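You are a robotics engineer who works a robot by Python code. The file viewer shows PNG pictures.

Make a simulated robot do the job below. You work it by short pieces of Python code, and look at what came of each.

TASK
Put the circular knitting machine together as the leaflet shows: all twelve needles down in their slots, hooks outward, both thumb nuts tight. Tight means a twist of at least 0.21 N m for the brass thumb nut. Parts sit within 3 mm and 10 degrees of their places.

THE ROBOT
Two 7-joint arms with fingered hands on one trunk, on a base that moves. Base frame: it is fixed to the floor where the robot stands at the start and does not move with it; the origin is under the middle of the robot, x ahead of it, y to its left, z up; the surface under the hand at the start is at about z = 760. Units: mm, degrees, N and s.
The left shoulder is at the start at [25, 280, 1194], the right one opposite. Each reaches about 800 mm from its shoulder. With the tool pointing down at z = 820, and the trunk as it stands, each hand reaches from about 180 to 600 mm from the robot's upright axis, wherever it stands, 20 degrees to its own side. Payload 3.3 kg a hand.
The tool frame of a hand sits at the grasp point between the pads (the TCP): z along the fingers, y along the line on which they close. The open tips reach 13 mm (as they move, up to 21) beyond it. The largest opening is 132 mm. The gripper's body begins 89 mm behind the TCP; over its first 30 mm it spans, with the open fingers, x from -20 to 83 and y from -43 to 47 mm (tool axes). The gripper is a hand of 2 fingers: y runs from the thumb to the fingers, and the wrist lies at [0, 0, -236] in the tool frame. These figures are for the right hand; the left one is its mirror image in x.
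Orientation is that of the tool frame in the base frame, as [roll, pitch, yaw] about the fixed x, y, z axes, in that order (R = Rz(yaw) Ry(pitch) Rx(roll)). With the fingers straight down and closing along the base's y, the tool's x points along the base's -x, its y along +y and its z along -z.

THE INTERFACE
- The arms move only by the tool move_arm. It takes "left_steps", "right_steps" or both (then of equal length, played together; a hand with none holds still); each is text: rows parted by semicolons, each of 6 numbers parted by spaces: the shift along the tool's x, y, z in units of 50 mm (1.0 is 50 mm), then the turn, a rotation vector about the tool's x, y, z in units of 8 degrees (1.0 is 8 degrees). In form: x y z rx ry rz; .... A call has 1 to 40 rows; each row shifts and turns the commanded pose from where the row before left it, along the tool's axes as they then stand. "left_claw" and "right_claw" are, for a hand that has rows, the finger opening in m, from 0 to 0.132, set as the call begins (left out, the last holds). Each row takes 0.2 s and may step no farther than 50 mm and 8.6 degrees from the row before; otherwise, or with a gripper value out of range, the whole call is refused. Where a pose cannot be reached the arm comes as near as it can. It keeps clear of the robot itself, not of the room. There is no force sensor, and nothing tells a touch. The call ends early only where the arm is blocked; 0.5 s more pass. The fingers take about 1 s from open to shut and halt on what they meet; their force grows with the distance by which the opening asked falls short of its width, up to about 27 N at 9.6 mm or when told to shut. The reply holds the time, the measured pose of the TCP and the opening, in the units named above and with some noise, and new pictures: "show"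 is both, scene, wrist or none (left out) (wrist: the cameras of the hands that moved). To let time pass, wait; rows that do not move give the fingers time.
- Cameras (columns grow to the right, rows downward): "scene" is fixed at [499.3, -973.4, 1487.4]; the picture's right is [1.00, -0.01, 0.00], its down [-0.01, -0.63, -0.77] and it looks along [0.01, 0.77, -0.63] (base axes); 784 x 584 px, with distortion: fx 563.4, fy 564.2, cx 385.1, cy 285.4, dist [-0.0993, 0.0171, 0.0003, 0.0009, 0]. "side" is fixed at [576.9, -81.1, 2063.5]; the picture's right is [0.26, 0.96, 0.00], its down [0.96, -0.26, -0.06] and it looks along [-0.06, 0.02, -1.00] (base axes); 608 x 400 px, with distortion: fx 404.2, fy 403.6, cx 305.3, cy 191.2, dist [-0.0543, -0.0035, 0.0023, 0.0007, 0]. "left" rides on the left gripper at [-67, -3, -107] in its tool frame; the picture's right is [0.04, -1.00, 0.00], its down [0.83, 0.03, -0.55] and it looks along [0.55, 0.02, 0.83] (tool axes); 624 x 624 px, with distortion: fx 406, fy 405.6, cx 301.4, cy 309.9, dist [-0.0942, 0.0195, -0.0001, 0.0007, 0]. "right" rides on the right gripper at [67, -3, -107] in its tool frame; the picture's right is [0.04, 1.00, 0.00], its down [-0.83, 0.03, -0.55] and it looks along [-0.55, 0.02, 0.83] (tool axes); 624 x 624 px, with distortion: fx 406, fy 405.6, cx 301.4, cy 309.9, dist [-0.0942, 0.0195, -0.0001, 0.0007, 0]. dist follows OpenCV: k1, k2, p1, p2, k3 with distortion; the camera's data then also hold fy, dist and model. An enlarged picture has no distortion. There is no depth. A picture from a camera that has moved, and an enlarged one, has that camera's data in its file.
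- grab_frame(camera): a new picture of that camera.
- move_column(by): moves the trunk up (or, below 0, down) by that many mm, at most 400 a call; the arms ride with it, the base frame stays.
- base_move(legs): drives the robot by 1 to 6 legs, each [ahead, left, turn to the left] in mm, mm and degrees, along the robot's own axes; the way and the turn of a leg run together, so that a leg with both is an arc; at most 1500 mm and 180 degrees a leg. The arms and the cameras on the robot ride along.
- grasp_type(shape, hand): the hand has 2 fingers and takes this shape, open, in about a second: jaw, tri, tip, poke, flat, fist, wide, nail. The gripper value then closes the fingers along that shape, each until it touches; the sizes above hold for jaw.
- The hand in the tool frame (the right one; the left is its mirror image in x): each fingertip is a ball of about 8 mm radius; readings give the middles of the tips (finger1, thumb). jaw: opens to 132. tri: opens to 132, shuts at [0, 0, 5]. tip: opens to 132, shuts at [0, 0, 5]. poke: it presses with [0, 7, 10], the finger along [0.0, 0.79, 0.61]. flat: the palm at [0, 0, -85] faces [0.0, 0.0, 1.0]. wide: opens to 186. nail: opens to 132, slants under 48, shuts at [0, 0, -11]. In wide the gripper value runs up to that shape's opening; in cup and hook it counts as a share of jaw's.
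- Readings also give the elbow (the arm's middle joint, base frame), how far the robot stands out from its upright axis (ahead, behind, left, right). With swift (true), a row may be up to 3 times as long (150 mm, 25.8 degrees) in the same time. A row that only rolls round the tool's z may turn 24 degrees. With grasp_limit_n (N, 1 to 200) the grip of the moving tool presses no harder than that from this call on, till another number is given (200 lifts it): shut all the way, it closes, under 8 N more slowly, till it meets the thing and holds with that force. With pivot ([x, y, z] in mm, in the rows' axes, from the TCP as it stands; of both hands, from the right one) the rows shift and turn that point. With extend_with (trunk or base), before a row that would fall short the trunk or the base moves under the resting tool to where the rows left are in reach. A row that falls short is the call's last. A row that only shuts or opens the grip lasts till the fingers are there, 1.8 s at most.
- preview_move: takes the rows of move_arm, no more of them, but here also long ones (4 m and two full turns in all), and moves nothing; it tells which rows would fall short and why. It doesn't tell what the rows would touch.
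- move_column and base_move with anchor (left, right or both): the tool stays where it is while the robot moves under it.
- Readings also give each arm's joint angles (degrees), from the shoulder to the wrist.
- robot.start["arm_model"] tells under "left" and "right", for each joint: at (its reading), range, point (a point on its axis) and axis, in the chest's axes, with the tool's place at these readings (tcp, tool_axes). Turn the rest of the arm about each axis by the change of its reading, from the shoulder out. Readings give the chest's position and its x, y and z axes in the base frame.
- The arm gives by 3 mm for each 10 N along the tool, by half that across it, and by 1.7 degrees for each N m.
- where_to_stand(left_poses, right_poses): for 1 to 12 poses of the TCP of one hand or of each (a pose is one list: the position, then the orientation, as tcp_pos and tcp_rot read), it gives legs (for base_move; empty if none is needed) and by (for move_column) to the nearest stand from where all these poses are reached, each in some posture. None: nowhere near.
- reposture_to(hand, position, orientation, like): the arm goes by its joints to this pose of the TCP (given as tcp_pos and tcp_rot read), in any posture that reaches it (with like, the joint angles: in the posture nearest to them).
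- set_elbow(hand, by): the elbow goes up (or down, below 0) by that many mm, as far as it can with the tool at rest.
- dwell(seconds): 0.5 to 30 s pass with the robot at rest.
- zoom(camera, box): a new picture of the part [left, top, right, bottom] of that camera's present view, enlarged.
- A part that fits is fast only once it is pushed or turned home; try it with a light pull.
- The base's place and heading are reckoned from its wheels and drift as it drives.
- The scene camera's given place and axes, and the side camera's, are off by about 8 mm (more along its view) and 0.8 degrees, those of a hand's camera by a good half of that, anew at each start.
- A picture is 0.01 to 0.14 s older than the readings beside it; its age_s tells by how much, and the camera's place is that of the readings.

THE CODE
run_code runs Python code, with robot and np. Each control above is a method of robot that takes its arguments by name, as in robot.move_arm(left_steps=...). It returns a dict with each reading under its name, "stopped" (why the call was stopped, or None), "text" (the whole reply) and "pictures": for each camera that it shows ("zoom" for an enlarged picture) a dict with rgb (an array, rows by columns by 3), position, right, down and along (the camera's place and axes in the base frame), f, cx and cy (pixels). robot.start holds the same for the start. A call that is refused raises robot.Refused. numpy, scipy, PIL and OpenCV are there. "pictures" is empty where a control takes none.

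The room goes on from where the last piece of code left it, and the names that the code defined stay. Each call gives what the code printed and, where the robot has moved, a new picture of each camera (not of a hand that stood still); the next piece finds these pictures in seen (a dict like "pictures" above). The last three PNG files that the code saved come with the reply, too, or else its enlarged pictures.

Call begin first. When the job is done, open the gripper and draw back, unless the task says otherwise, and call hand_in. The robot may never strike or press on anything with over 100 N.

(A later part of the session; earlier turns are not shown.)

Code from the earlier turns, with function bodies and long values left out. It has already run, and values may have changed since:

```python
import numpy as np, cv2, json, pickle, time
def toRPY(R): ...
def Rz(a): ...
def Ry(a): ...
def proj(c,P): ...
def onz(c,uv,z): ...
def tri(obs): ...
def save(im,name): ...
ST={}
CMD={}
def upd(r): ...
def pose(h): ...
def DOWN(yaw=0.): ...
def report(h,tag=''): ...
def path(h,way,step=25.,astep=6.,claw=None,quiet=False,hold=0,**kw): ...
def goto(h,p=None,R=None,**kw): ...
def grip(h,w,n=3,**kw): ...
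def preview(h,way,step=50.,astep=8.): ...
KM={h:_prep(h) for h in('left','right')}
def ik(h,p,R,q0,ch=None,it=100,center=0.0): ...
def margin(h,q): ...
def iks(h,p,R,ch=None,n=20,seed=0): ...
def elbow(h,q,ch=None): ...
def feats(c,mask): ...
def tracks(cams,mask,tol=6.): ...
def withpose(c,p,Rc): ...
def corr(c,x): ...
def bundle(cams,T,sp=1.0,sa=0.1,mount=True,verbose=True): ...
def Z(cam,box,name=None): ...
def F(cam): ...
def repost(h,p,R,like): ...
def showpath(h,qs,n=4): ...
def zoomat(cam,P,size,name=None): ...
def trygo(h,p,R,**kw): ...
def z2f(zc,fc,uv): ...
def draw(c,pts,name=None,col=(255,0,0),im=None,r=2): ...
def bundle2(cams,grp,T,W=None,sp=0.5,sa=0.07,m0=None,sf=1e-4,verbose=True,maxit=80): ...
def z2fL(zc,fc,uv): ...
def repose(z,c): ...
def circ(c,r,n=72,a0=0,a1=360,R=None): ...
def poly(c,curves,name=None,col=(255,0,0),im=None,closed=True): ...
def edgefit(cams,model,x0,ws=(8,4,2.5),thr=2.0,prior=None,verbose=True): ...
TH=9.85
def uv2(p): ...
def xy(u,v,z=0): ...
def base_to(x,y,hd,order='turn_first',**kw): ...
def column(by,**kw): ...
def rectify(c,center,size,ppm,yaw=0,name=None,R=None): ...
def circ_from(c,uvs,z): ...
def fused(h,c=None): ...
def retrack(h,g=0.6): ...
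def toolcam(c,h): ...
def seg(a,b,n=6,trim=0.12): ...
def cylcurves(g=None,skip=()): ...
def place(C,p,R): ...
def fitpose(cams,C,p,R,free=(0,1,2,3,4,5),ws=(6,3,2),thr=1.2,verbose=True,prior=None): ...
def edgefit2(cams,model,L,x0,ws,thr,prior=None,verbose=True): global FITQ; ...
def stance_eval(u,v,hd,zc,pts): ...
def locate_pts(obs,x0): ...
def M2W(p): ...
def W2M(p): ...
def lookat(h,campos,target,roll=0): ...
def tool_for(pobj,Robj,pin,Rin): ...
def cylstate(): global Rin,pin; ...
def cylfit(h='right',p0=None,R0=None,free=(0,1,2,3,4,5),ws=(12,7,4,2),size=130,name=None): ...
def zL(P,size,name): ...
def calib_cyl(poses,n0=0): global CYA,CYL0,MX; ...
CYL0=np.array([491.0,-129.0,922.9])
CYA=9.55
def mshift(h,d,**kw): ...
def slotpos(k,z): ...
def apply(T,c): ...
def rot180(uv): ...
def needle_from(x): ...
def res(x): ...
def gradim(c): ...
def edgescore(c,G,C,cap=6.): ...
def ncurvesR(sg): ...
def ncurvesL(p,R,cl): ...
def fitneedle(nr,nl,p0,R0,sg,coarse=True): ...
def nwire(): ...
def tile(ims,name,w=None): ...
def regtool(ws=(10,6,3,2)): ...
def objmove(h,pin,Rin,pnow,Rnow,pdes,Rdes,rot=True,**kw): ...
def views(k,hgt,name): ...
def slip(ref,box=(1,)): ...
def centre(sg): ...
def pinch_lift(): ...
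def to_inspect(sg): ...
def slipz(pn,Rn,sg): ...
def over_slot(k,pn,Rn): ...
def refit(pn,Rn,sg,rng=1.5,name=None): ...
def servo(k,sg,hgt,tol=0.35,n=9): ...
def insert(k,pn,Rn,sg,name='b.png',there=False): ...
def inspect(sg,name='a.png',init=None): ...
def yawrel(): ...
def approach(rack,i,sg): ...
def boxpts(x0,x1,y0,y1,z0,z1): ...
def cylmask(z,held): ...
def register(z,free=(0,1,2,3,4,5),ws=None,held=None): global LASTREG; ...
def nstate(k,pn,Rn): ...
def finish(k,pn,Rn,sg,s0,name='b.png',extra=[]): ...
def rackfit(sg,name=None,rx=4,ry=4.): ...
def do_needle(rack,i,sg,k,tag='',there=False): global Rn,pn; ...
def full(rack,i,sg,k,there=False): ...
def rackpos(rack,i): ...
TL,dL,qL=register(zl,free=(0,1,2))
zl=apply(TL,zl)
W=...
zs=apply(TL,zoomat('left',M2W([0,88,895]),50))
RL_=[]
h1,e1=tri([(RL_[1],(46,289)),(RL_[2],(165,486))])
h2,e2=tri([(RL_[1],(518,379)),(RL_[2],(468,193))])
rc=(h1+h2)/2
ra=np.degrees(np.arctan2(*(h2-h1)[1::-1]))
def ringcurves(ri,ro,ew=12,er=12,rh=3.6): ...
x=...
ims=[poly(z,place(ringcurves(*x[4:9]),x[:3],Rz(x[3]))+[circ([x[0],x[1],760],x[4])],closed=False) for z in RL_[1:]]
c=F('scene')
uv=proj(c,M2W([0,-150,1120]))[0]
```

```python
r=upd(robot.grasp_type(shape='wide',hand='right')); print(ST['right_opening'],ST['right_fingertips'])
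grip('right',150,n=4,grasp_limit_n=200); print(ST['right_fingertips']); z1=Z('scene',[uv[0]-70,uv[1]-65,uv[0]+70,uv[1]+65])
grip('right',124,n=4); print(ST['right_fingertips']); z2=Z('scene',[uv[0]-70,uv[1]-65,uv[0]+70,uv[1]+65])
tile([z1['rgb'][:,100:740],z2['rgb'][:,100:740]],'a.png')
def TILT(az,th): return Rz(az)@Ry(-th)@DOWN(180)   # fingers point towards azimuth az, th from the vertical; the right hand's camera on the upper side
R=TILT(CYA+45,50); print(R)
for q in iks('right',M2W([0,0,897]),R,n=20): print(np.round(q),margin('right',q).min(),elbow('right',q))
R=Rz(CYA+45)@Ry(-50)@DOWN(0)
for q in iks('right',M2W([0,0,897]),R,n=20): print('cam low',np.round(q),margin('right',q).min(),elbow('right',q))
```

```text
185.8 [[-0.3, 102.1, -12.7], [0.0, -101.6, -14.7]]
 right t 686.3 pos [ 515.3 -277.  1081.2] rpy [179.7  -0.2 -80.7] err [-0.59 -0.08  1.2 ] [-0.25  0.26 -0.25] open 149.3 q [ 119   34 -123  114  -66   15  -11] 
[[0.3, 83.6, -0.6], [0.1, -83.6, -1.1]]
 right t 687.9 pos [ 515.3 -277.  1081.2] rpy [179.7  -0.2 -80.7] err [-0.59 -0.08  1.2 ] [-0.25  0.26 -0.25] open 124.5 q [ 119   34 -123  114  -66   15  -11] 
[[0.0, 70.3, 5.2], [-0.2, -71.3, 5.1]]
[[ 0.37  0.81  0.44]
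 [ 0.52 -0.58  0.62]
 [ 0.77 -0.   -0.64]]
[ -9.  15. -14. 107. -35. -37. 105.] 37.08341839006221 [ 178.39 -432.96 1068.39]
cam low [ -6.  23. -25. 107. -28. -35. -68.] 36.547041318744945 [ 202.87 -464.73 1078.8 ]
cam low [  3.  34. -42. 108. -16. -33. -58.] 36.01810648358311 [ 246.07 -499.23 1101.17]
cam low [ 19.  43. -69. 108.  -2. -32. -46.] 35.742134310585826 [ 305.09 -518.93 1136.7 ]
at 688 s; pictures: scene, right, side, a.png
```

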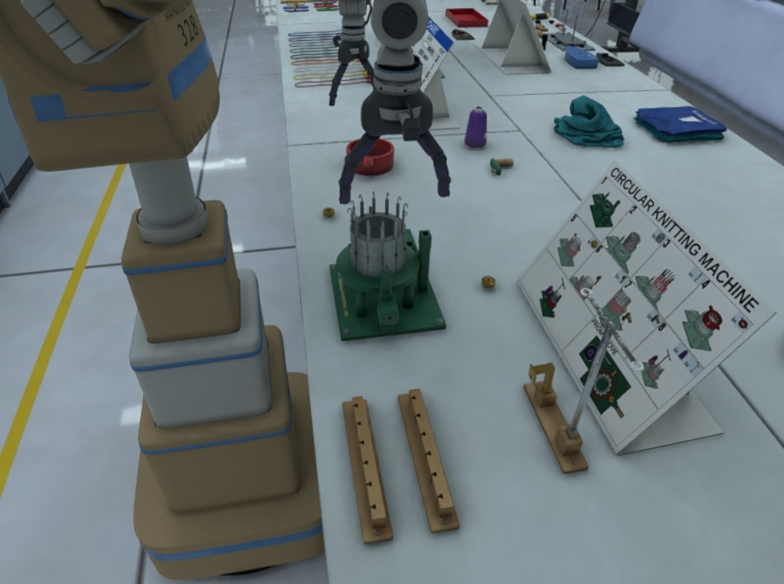

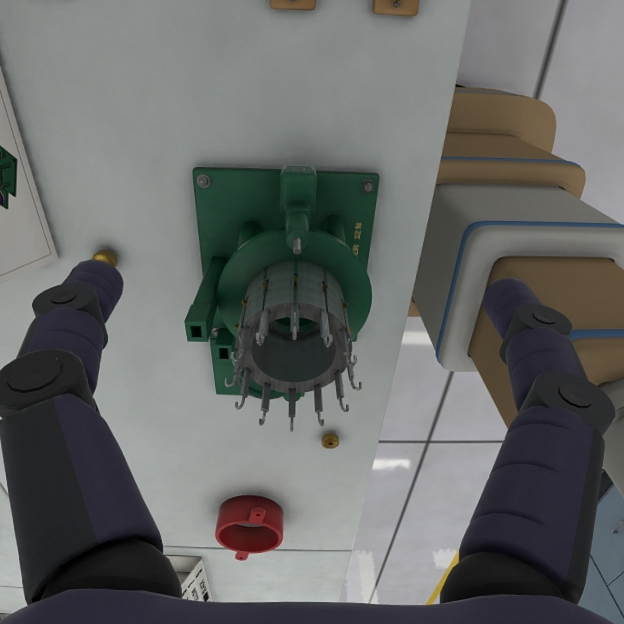

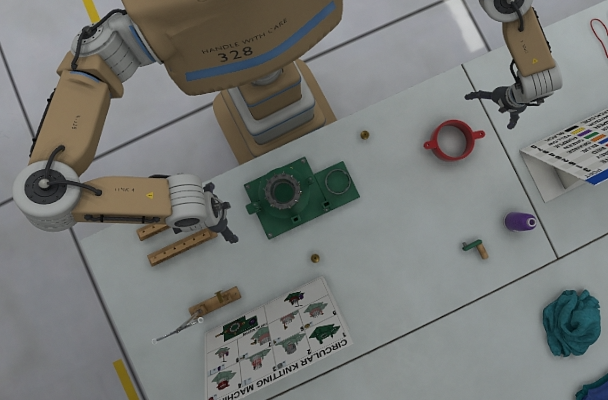

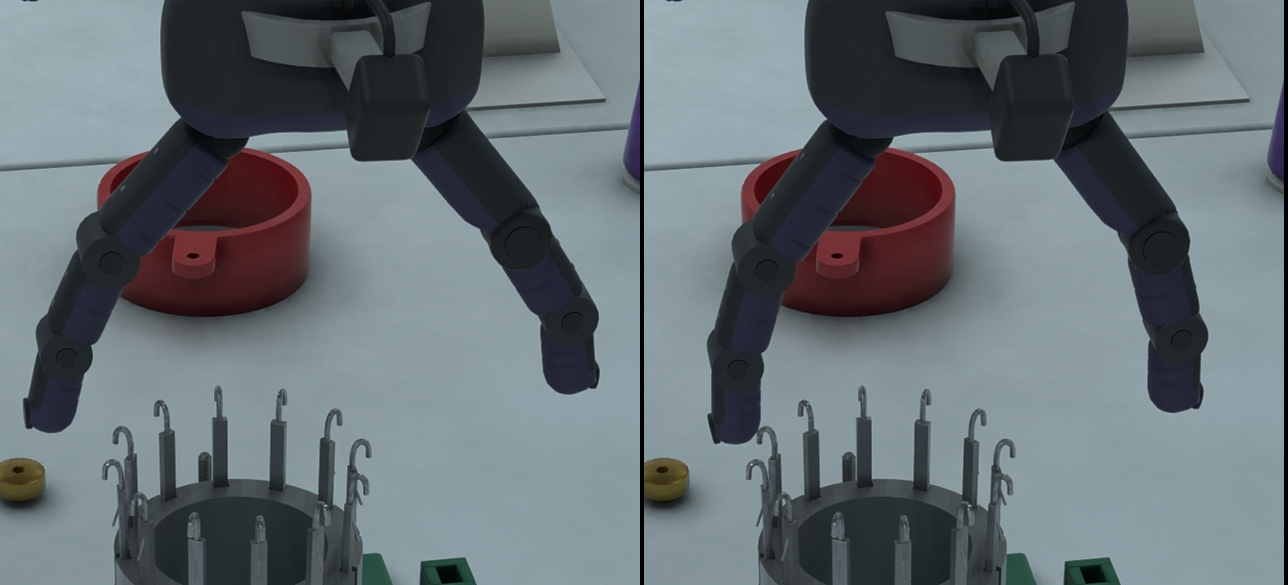

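```python
RING0=np.array([467.3,434.7,812.5]); RINGA=86.8
for u,v,hd in [(70,130,40),(70,130,55),(50,100,45),(40,130,60)]:
    ch=(np.r_[xy(u,v)[:2],1340],Rz(TH+hd))
    q,e,a=ik('right',RING0-[0,0,4],TILT(RINGA-45,50),[10,30,-40,100,-20,-35,120],ch,center=0.3); print(u,v,hd,np.round(q),e.round(1),elbow('right',q,ch))
trygo('left',M2W([-110,470,1100]),DOWN(CYA+150),step=35)
Rlow=Rz(CYA+45)@Ry(-50)@DOWN(0); P=M2W([-10,-40,1090])
way=[(P,DOWN(CYA+45)),(P,Rlow),(P,Rlow@Rz(90)),(P,Rlow@Rz(180))]
print(preview('right',way)); print(preview('right',[(P,DOWN(CYA+45)),(P,Rlow),(P,Rlow@Rz(-90)),(P,Rlow@Rz(-180))]))
```

```text
70 130 40 [ 16.  -6. -45.  53.  38. -30. 114.] 0.0 [ 294.71   82.68 1071.55]
70 130 55 [  4.   1. -35.  72.  47. -33. 108.] 0.0 [ 315.97   78.17 1051.94]
50 100 45 [ 20.  -7. -40.  48.  37. -29. 115.] 0.0 [ 292.49   85.98 1078.66]
40 130 60 [  0.   4. -26.  76.  43. -33. 107.] 0.0 [ 301.34   76.19 1050.01]
 left t 690.3 pos [ 304.8  316.6 1100.5] rpy [-179.8   -0.1  -20.8] err [0.25 0.36 0.5 ] [ 0.15 -0.16 -0.35] open 131.8 q [ 130   61 -125  135  -78   13   37] 
right hand would fall short: row 36, 37 (row 36: joint 3, 4, 7 at its end (1 is at the shoulder); short by 2.0 mm and 4.0 degrees; another posture of the arm reaches the last pose; with extend_with the robot looks for a place from which the rows are in reach)
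right fingertips at the last pose, as now bent (base frame): [[546.0, -208.0, 1087.0], [431.0, -126.0, 1087.0]]
every row is in reach
right fingertips at the last pose, as now bent (base frame): [[546.0, -208.0, 1087.0], [431.0, -126.0, 1087.0]]
at 690 s; pictures: scene, left, side
```

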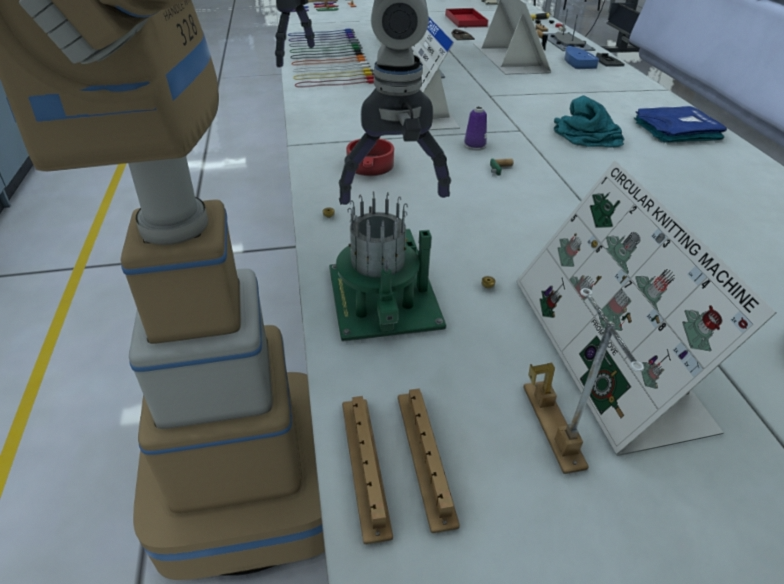

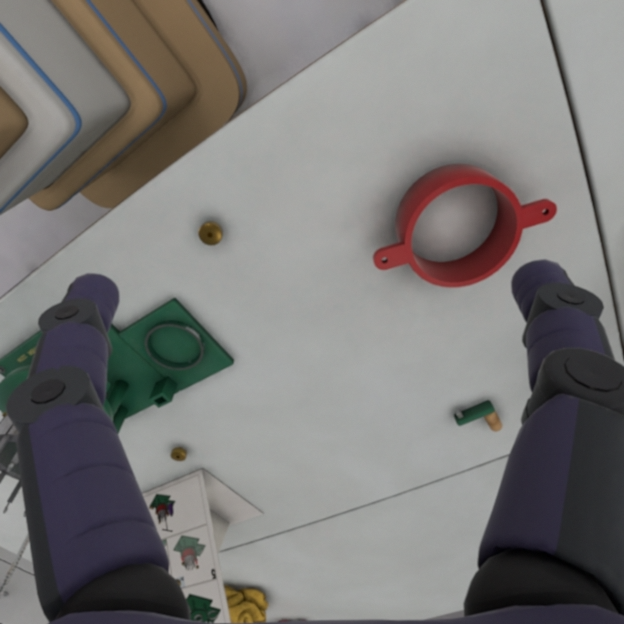

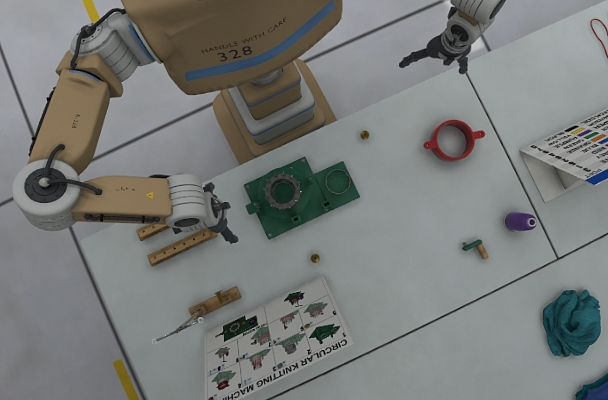

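```python
path('right',[(P,DOWN(CYA+45)),(P,Rlow)],astep=7); path('right',[(P,Rlow@Rz(-90)),(P,Rlow@Rz(-180))],astep=8)
print(np.abs(CMD['right'][1]-TILT(CYA+45,50)).max(), ST['right_elbow'])
print(preview('right',[(M2W([0,0,1030]),TILT(CYA+45,50)),(M2W([0,0,895]),None)]))
```

```text
right t 693.9 pos [ 487.4 -171.9 1090.2] rpy [-179.7   49.5 -125.4] err [-0.37 -1.8   0.2 ] [-0.52  0.13 -0.18] open 124.5 q [  92   60 -115  145  -24  -41   12] 
 right t 699.3 pos [ 487.2 -170.4 1088.8] rpy [180.  -49.6  54.5] err [-0.57 -0.3  -1.2 ] [-0.33  0.23 -0.05] open 124.5 q [  99   58 -125  144  -17  -42 -170] 
3.3306690738754696e-15 [400.3, -560.3, 1359.5]
right hand would fall short: row 1, 2, 3, 4, 5 (row 1: joint 4, 7 at its end (1 is at the shoulder); short by 21.0 mm and 0.0 degrees; another posture of the arm reaches the last pose; with extend_with the robot looks for a place from which the rows are in reach)
right fingertips at the last pose, as now bent (base frame): [[549.0, -168.0, 892.0], [434.0, -86.0, 892.0]]
at 699 s; pictures: scene, right, side
```

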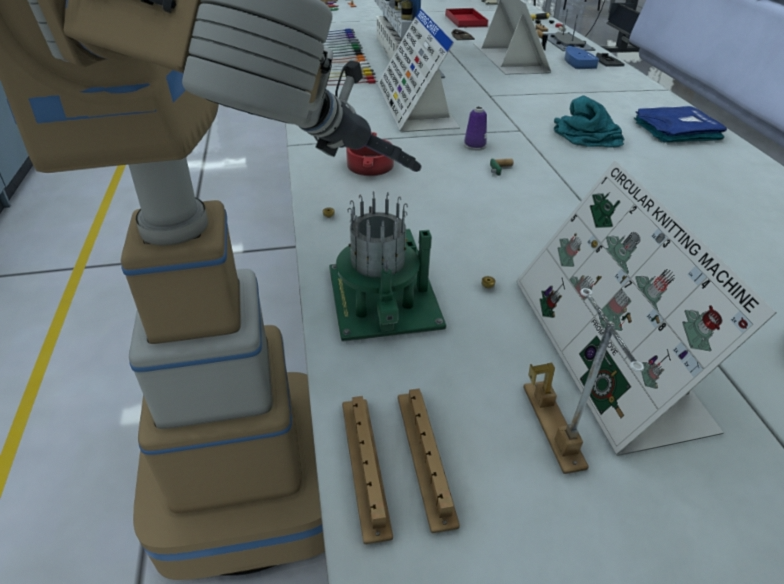

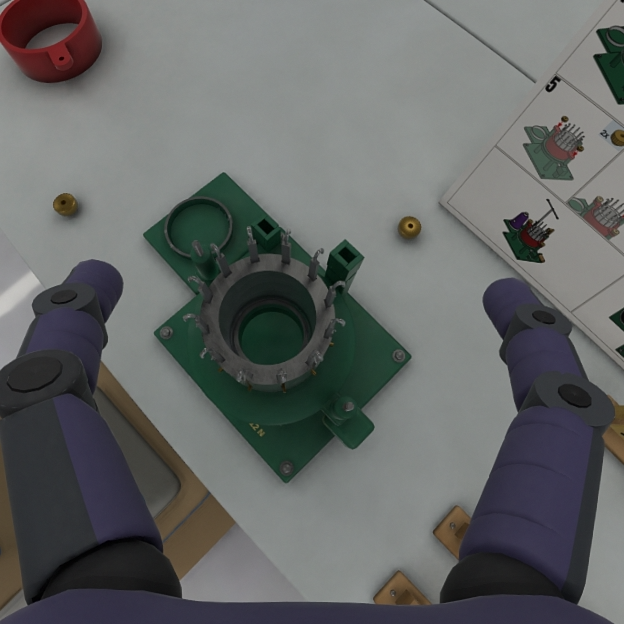

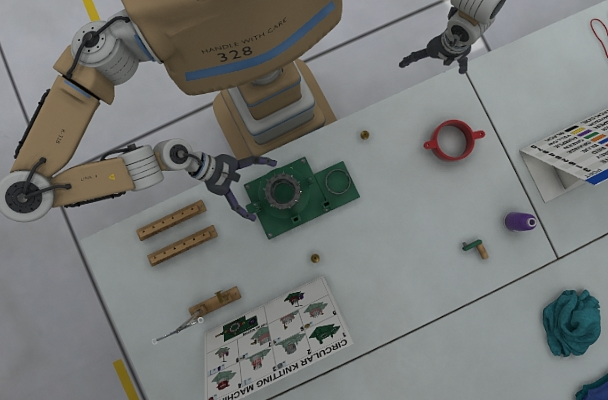

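```python
P2=M2W([40,-40,1120])
path('right',[(P2,Rlow@Rz(-180)),(P2,Rlow@Rz(-90)),(P2,Rlow)],astep=8)
t=xy(20,-110); base_to(t[0],t[1],TH+2,order='move_first')
t=xy(50,130); base_to(t[0],t[1],TH+55)
report('right'); print(ST['right_elbow'])
pp=RING0+[-20,-20,230]; Rl=Rz(RINGA-45)@Ry(-50)@DOWN(0)
q,e,a=ik('right',pp,Rl,[20,25,-40,115,-10,-60,-60]); print(q,e,a,elbow('right',q))
showpath('right',[ST['right_joint angles'],q])
```

```text
right t 705.2 pos [ 536.2 -164.9 1119.2] rpy [ 179.8   49.8 -125.5] err [-0.88 -3.09 -0.8 ] [-0.09  0.22  0.1 ] open 124.5 q [ 103   57 -116  136  -28  -30   19] 
base [34.5, -105.8, 12.1] None [477.0, 290.0, 590.0, 578.0]
base [40.5, 139.3, 62.5] None [473.0, 307.0, 591.0, 578.0]
 right t 711.3 pos [ 367.2  426.9 1119.1] rpy [180.   49.8 -74.6] err [0. 0. 0.] [0. 0. 0.] open 124.5 q [ 103   57 -116  136  -28  -30   19] 
[585.5, 75.9, 1380.1]
[  83.53   21.29 -139.66  122.27   78.82 -109.93  -21.31] 6.197887042960477e-07 1.1206344491033059e-07 [ 502.29  228.92 1295.14]
[  98.   48. -122.  133.   -1.  -50.    9.] tcp [ 364.  487. 1151.] z [-0.06  0.9  -0.43] elb [ 573.  124. 1365.] wr [ 378.  274. 1253.]
[  93.   39. -128.  129.   26.  -70.   -1.] tcp [ 397.  506. 1152.] z [ 0.2   0.92 -0.34] elb [ 556.  164. 1345.] wr [ 350.  289. 1234.]
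[  88.   30. -134.  126.   52.  -90.  -11.] tcp [ 436.  480. 1113.] z [ 0.45  0.78 -0.43] elb [ 532.  200. 1322.] wr [ 328.  296. 1215.]
[  84.   21. -140.  122.   79. -110.  -21.] tcp [ 447.  415. 1042.] z [ 0.57  0.51 -0.64] elb [ 502.  229. 1295.] wr [ 312.  294. 1194.]
at 711 s; pictures: scene, right, left, side
```

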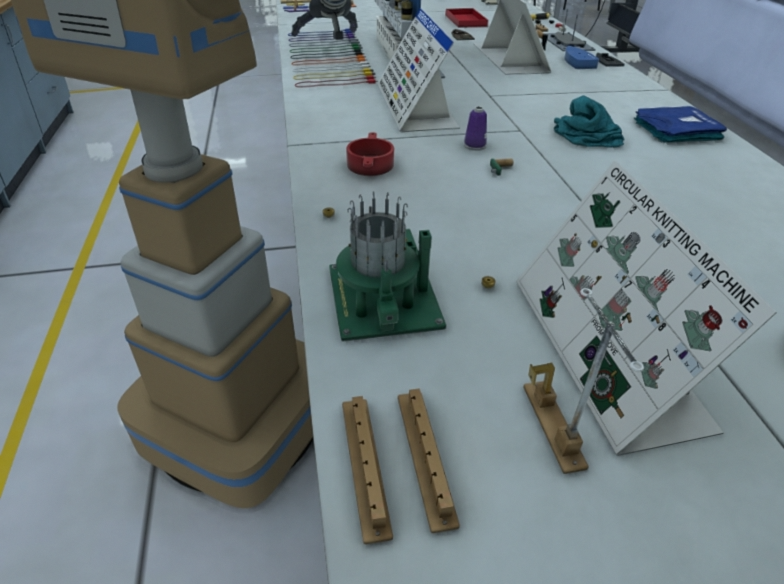

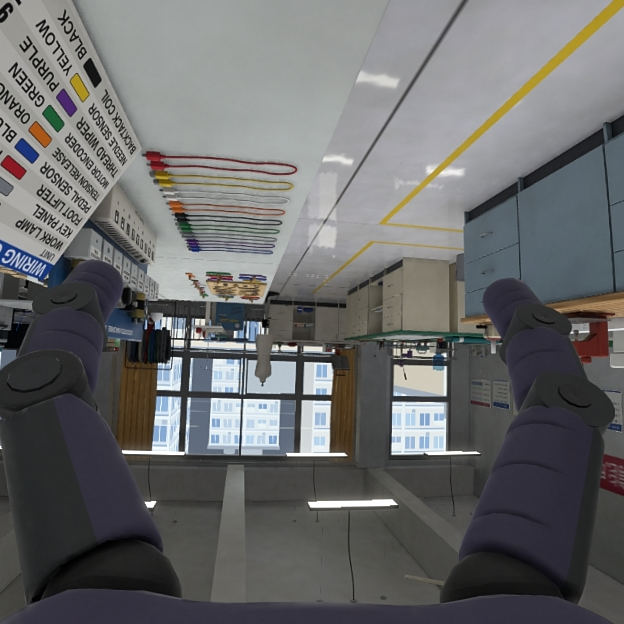

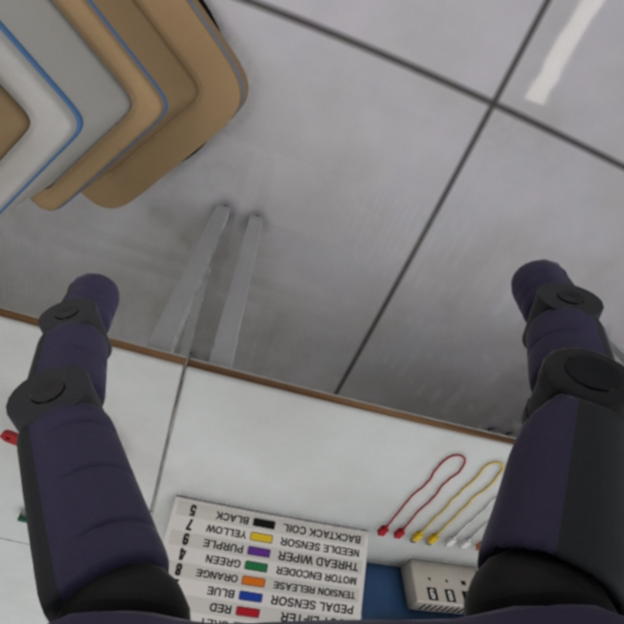

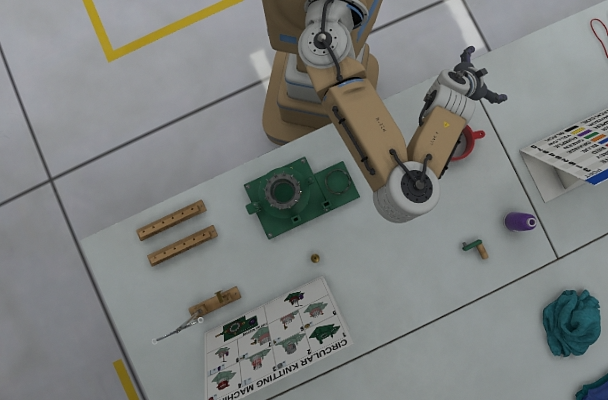

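```python
def family(h,p,R,ch=None,n=60):
    rng=np.random.default_rng(1); rg=KM[h][5]; out=[]
    for i in range(n):
        q,e,a=ik(h,p,R,rng.uniform(rg[:,0],rg[:,1]),ch,it=40)
        if e<1 and a<.5 and q[1]<90 and not any(np.abs(q-o).max()<14 for o in out): out.append(q)
    out.sort(key=lambda q:q[2])
    for q in out: print('   ',np.round(q).astype(int),'m',margin(h,q).min().round(),'elbow',elbow(h,q,ch).round())
    return out
print('pick'); family('right',RING0-[0,0,4],TILT(RINGA-45,50))
print('hover'); family('right',RING0+[0,0,130],TILT(RINGA-45,50))
ch=(np.r_[xy(20,-20)[:2],1340],Rz(TH+10))
print('place'); family('right',M2W([0,0,897]),TILT(CYA+45,50),ch)
print('above'); family('right',M2W([0,0,1030]),TILT(CYA+45,50),ch);
```

```text
pick
    [  65   -1 -147   68  -43  -55  -73] m 0.0 elbow [ 396.  261. 1202.]
    [  61    8 -134   70  -33  -63  -94] m 13.0 elbow [ 429.  235. 1190.]
    [  54   17 -122   73  -12  -68 -125] m 25.0 elbow [ 455.  197. 1170.]
    [  45   21 -110   73   13  -68 -157] m 15.0 elbow [ 457.  159. 1142.]
    [  40   21 -104   71   24  -66 -172] m 0.0 elbow [ 449.  143. 1127.]
    [ 33  21 -95  70  34 -62 172] m 0.0 elbow [ 435.  126. 1110.]
    [  8   4 -43  67  46 -35 117] m 27.0 elbow [ 327.   81. 1062.]
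    [  1 -18  -2  70  30 -16  81] m 5.0 elbow [ 231.   99. 1073.]
hover
    [  83    6 -133   98  -77  -57  -50] m 7.0 elbow [ 437.  278. 1292.]
    [  49   31 -104  102   50  -86  157] m 15.0 elbow [ 499.  142. 1170.]
    [  45   26 -103   98   76  -85  132] m 8.0 elbow [ 477.  148. 1151.]
    [  50   33 -101  104   32  -86  172] m 0.0 elbow [ 507.  136. 1176.]
    [  49   34  -96  105   11  -86 -172] m 0.0 elbow [ 512.  132. 1180.]
    [  49   33  -84  104  -33  -86 -138] m 29.0 elbow [ 507.  139. 1178.]
    [  49   30  -81  102  -52  -86 -123] m 29.0 elbow [ 501.  150. 1178.]
    [  2  -9 -26 101  62 -44  66] m 14.0 elbow [ 262.   86. 1064.]
    [ -1 -23 -11 102  50 -36  55] m 0.0 elbow [ 202.  100. 1082.]
place
    [  75   52 -147  104   31  -19  167] m 0.0 elbow [ 375. -420. 1269.]
    [  54   61 -113  105   15  -16  157] m 15.0 elbow [ 332. -460. 1238.]
    [ 39  63 -92 105   7 -16 152] m 20.0 elbow [ 309. -472. 1219.]
    [ 24  62 -70 105  -2 -16 147] m 25.0 elbow [ 285. -478. 1198.]
    [ -2  49 -27 104 -24 -18 133] m 39.0 elbow [ 222. -466. 1140.]
    [ -8  29   1 102 -46 -24 119] m 38.0 elbow [ 173. -410. 1086.]
    [ -6  14  19 100 -62 -32 109] m 22.0 elbow [ 156. -347. 1059.]
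    [  0  -1  37  97 -78 -43  99] m 6.0 elbow [ 160. -278. 1050.]
    [  78    4  147   96   83  -47 -160] m 0.0 elbow [ 406. -211. 1258.]
above
    [  88   74 -125  127   -6  -23  171] m 1.0 elbow [ 320. -497. 1323.]
    [  74   76 -107  127  -11  -23  170] m 2.0 elbow [ 311. -503. 1307.]
    [ 52  77 -81 127 -17 -23 169] m 3.0 elbow [ 299. -507. 1287.]
    [ 34  75 -60 127 -23 -24 167] m 5.0 elbow [ 290. -509. 1268.]
    [  8  64 -21 127 -41 -25 164] m 8.0 elbow [ 262. -500. 1209.]
    [  4  30  15 125 -84 -31 157] m 0.0 elbow [ 228. -401. 1096.]
    [  16  -23   31  127   46 -114  -17] m 0.0 elbow [ 192. -145. 1085.]
at 711 s; pictures: none, as the robot has not moved
```

```python
t=xy(-10,130); base_to(t[0],t[1],TH,order='move_first')
t=xy(-10,500); base_to(t[0],t[1],TH)
report('right')
print('pick'); family('right',RING0-[0,0,4],TILT(RINGA-45,50))
print('hover'); family('right',RING0+[0,0,130],TILT(RINGA-45,50))
print('carry'); family('right',RING0+[0,0,230],TILT(RINGA-45,50));
```

```text
base [-33.2, 125.1, 8.9] None [473.0, 294.0, 591.0, 578.0]
base [-92.8, 487.0, 10.5] None [473.0, 295.0, 592.0, 577.0]
 right t 717.9 pos [ 335.7  407.2 1118.4] rpy [-179.8   49.7 -126.8] err [0. 0. 0.] [0. 0. 0.] open 124.5 q [ 103   57 -116  136  -28  -30   19] 
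pick
    [  60   11 -147   45   21  -13 -153] m 0.0 elbow [ 218.  221. 1183.]
    [  55   16 -126   46   15   -8 -172] m 0.0 elbow [ 208.  200. 1169.]
    [ 46  19 -98  47   5  -5 164] m 8.0 elbow [ 187.  185. 1148.]
    [ 39  19 -79  48  -2  -5 148] m 24.0 elbow [ 171.  182. 1132.]
    [ 32  16 -56  47 -10  -6 129] m 39.0 elbow [ 151.  189. 1115.]
    [ 23   0  -2  44 -25 -19  79] m 23.0 elbow [ 113.  240. 1091.]
    [ 23  -7  18  44 -26 -26  60] m 16.0 elbow [ 107.  267. 1092.]
    [ 26 -16  43  45 -22 -35  34] m 7.0 elbow [ 107.  303. 1102.]
    [ 32 -23  63  46 -16 -41  11] m 0.0 elbow [ 116.  331. 1119.]
    [ 63 -13 147  45  22 -35 -87] m 0.0 elbow [ 208.  311. 1196.]
hover
    [  87   22 -147   86   12  -25 -156] m 0.0 elbow [ 264.  172. 1313.]
    [  76   32 -123   86    1  -24 -172] m 0.0 elbow [ 246.  130. 1272.]
    [ 61  36 -97  86  -9 -24 172] m 0.0 elbow [ 219.  107. 1225.]
    [ 49  36 -76  86 -17 -26 160] m 12.0 elbow [ 195.  104. 1189.]
    [ 39  33 -58  85 -23 -29 149] m 23.0 elbow [ 171.  111. 1157.]
    [ 28  25 -36  84 -31 -34 134] m 38.0 elbow [ 140.  137. 1119.]
    [ 17   1   1  83 -39 -48  99] m 24.0 elbow [  88.  231. 1079.]
    [ 17  -9  14  83 -38 -54  83] m 14.0 elbow [  77.  274. 1080.]
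    [ 19 -23  30  84 -31 -61  58] m 0.0 elbow [  70.  335. 1099.]
carry
    [ 105   27 -145  101    1  -25 -149] m 2.0 elbow [ 258.  150. 1396.]
    [  89   39 -116  101  -16  -26 -165] m 7.0 elbow [ 245.  100. 1331.]
    [  77   42  -98  100  -24  -28 -172] m 0.0 elbow [ 234.   88. 1294.]
    [ 48  37 -52  99 -44 -36 168] m 4.0 elbow [ 197.   98. 1196.]
    [ 30  16 -13  96 -62 -50 144] m 22.0 elbow [ 152.  171. 1119.]
    [ 26   1   7  95 -68 -61 127] m 16.0 elbow [ 130.  237. 1101.]
    [ 26 -19  28  96 -63 -75  97] m 4.0 elbow [ 107.  321. 1109.]
at 718 s; pictures: scene, right, left, side
```

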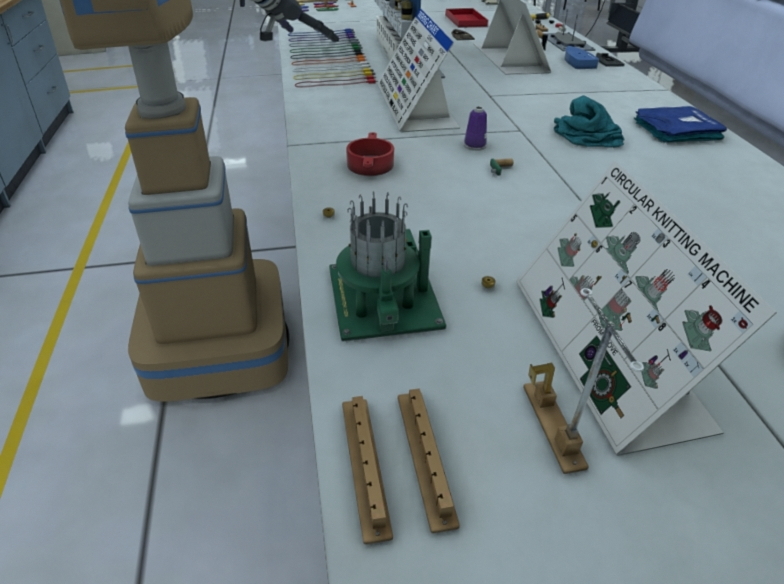

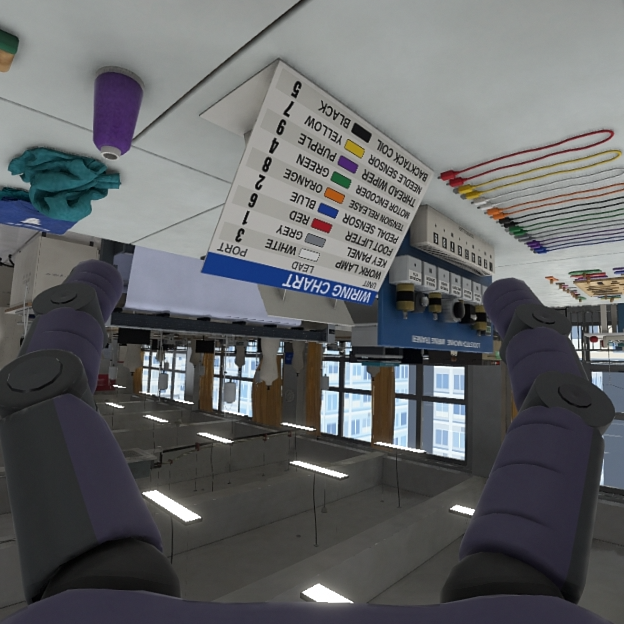

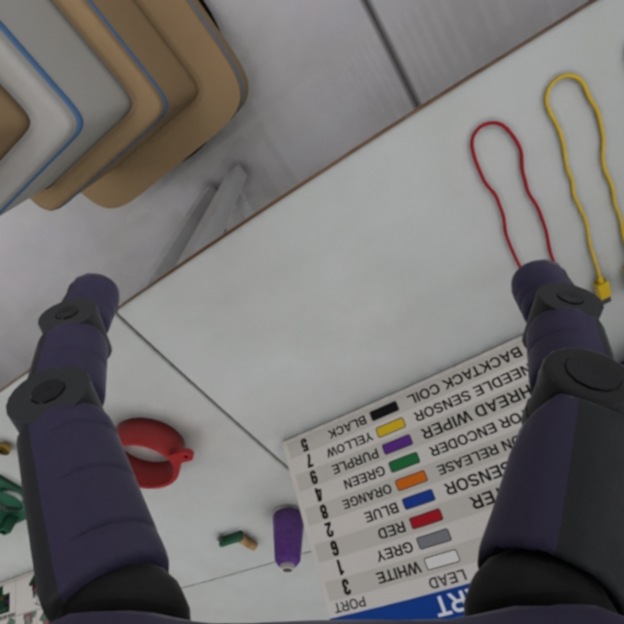

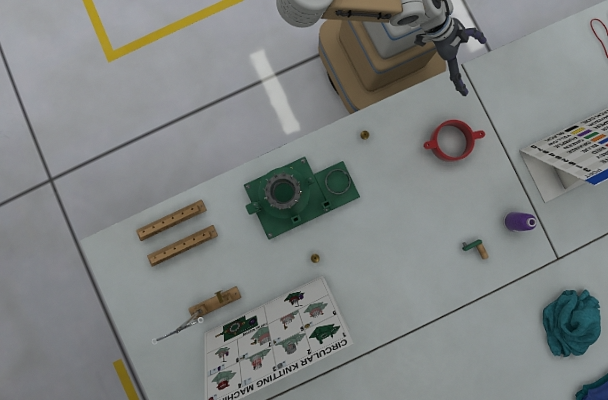

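```python
Ph=RING0+[0,0,150]
trygo('right',Ph,Rl)
q,e,a=ik('right',Ph,Rl,[30,25,-36,88,-33,-36,-44]); print(q)
r=upd(robot.set_elbow(hand='right',by=float(elbow('right',q)[2]-ST['right_elbow'][2]))); report('right'); print(ST['right_elbow'])
way=[(Ph,Rl@Rz(90)),(Ph,Rl@Rz(180))]
t=preview('right',way); print(t)
if 'every row' in t: path('right',way,astep=8,claw=156); print(retrack('right',0.8))
```

```text
right t 720.0 pos [465.9 436.3 962.4] rpy [-179.9   50.2 -137.8] err [-1.4  1.6 -0.1] [ 0.09 -0.19  0.32] open 124.5 q [  76   35 -117   91   -4  -26    5] 
[ 28.58  26.07 -35.15  88.33 -34.26 -36.27 -42.03]
 right t 722.0 pos [465.8 435.4 962.7] rpy [ 179.9   49.9 -138.1] err [-1.5  0.7  0.2] [-0.02  0.12  0.18] open 124.5 q [ 29  26 -36  89 -34 -37 -41] 
[144.5, 126.8, 1121.8]
every row is in reach
right fingertips at the last pose, as now bent (base frame): [[517.0, 386.0, 960.0], [423.0, 491.0, 960.0]]
 right t 727.1 pos [468.1 434.8 962.9] rpy [-179.7  -50.    41.6] err [0.8 0.1 0.4] [0.14 0.13 0.03] open 153.7 q [ 17 -11  16  88 -43 -59  86] 
[ 1.05  0.18 -0.27]
at 727 s; pictures: scene, right, side
```

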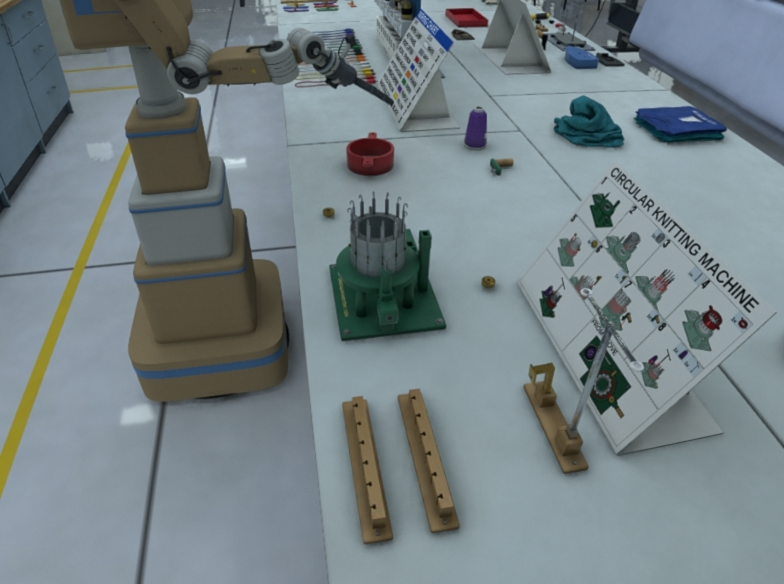

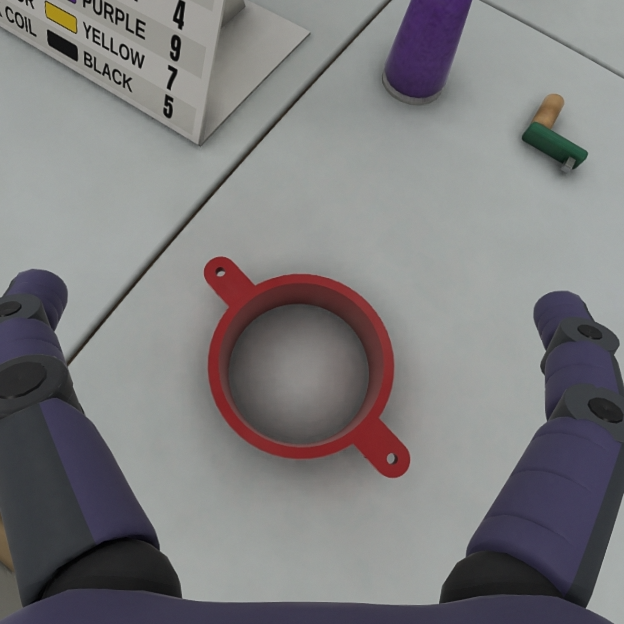

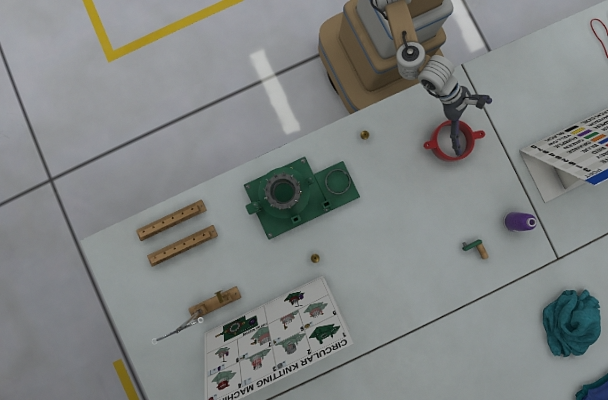

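```python
c=F('right'); a=onz(c,(391,458),812); b=onz(c,(220,272),812); print(np.linalg.norm(a-b))
rc=(a+b)/2; ra=np.degrees(np.arctan2(*(b-a)[1::-1]))
z=zoomat('right',rc,230)
def rmodel(x): return ringcurves(*x[4:9])+[circ([0,0,-x[9]],x[4],40,-130,30)]
x=edgefit([z],lambda x,i:place(rmodel(x),x[:3],Rz(x[3])),np.r_[rc,ra,57,64,12,12,3.5,52],ws=(6,4,3,2),thr=1.2)
poly(z,place(rmodel(x),x[:3],Rz(x[3])),'a.png',closed=False)
RG=x[4:].copy(); RING0=x[:3].copy(); RINGA=x[3]
Rg=TILT(RINGA-45,50)
def ring_tcp(c,h): return np.array(c)+[0,0,h]-Rg@[0,-0.6,4.8]
trygo('right',ring_tcp(RING0,55),Rg); print(retrack('right',0.5))
z=zoomat('right',RING0,230); RC=ringcurves(*RG[:5])
pr_,Rr_=fitpose([z],RC,RING0,Rz(RINGA),ws=(10,6,3,2)); print(pr_,toRPY(Rr_)); poly(z,place(RC,pr_,Rr_),'b.png',closed=False);
```

```text
173.43063096213004
fit [474.29 436.97 809.45  85.99  56.91  64.06  12.08  12.04   3.6   52.42] n 330 med 0.24
 right t 728.8 pos [471.2 434.2 868.6] rpy [180.  -50.1  41.2] err [-0.71  0.09  1.07] [ 0.07 -0.08  0.21] open 153.7 q [ 16  -7  11  68 -29 -39  74] 
[ 0.01 -0.07  2.11]
fit [ 1.09 -0.19  2.    0.05  0.18  0.31] n 292 of 292 med 0.24
[475.37 436.79 811.45] [ 0.18 -0.03 86.3 ]
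at 729 s; pictures: scene, right, side, a.png, b.png
```

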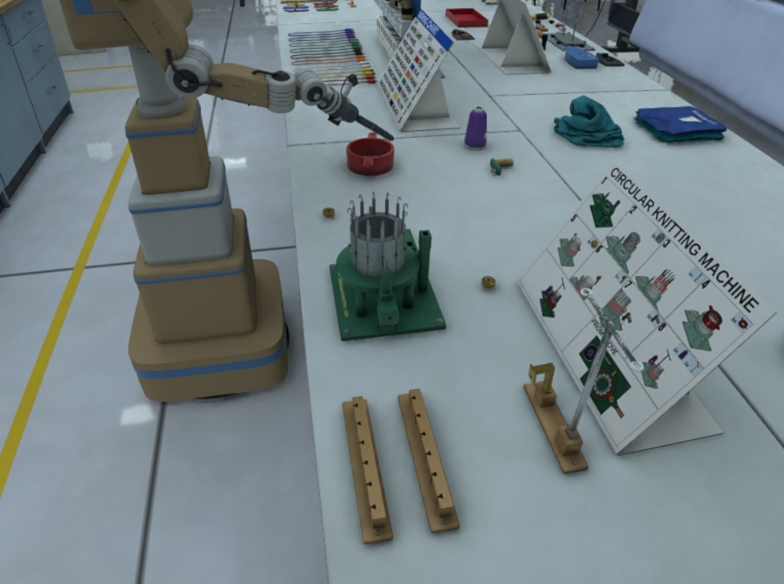

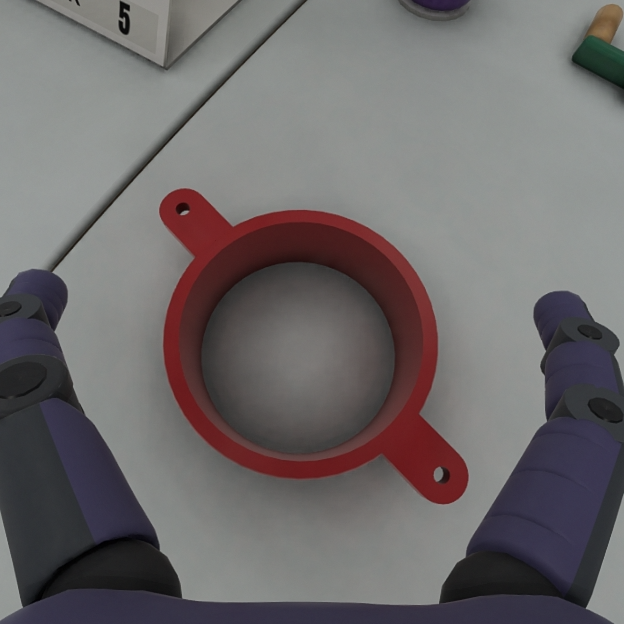

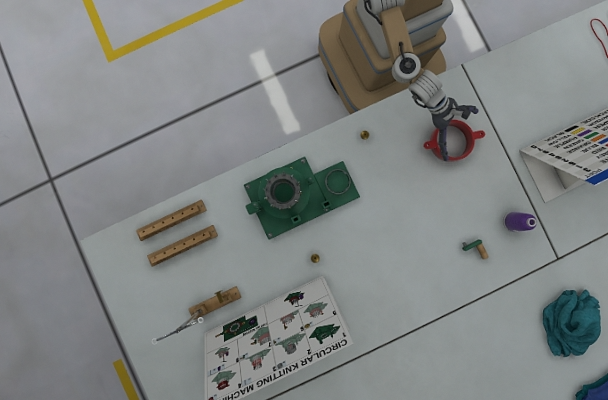

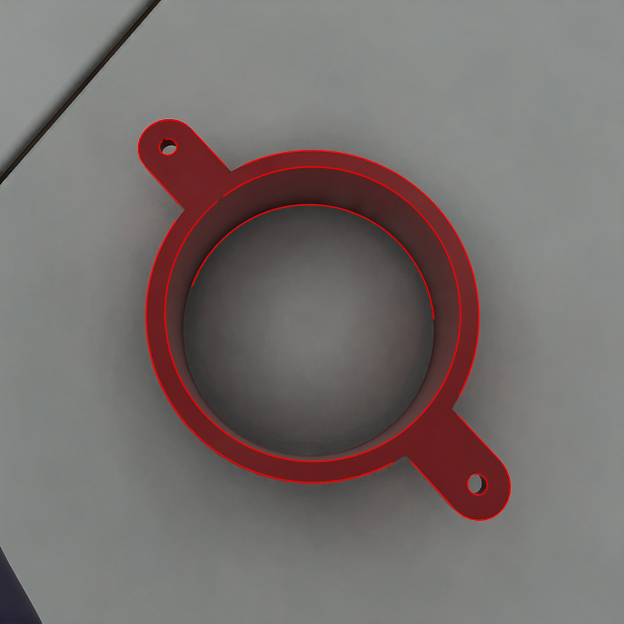

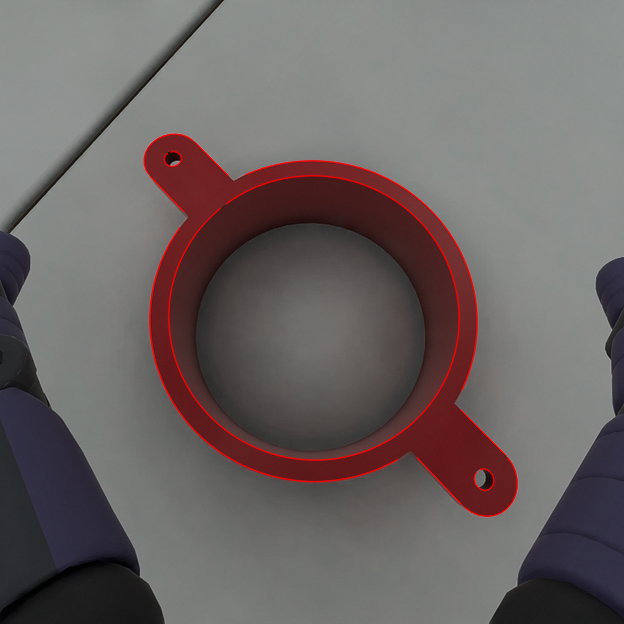

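```python
import inspect
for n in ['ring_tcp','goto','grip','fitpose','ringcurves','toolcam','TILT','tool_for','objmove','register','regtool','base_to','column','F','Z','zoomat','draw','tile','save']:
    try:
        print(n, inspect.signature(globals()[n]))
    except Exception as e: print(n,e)
c=F('right'); s=F('scene')
save(c['rgb'],'r.png') if False else None
from PIL import Image
Image.fromarray(c['rgb']).save('r.png'); Image.fromarray(s['rgb']).save('s.png')
print(pose('right'), CMD['right'])
import glob; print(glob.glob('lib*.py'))
```

```text
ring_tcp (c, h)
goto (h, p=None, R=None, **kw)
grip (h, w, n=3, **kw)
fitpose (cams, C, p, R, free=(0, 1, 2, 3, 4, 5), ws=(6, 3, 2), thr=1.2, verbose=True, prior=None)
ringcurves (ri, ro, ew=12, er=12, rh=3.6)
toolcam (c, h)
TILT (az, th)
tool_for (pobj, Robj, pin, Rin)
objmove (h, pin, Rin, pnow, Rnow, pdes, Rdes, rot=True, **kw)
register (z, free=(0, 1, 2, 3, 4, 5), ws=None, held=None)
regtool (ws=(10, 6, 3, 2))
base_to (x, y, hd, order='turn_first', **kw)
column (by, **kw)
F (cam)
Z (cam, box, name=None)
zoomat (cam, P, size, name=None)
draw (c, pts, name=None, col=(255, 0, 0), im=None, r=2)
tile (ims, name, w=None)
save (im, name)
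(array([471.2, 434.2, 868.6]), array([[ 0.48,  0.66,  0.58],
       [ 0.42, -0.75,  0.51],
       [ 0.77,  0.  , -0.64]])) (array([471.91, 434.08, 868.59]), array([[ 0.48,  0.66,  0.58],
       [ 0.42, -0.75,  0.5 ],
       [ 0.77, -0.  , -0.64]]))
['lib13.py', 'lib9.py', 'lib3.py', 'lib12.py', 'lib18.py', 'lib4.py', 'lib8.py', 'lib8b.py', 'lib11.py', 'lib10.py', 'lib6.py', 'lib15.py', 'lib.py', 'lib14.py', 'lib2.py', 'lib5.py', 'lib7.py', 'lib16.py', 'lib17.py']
at 729 s; pictures: r.png, s.png
```

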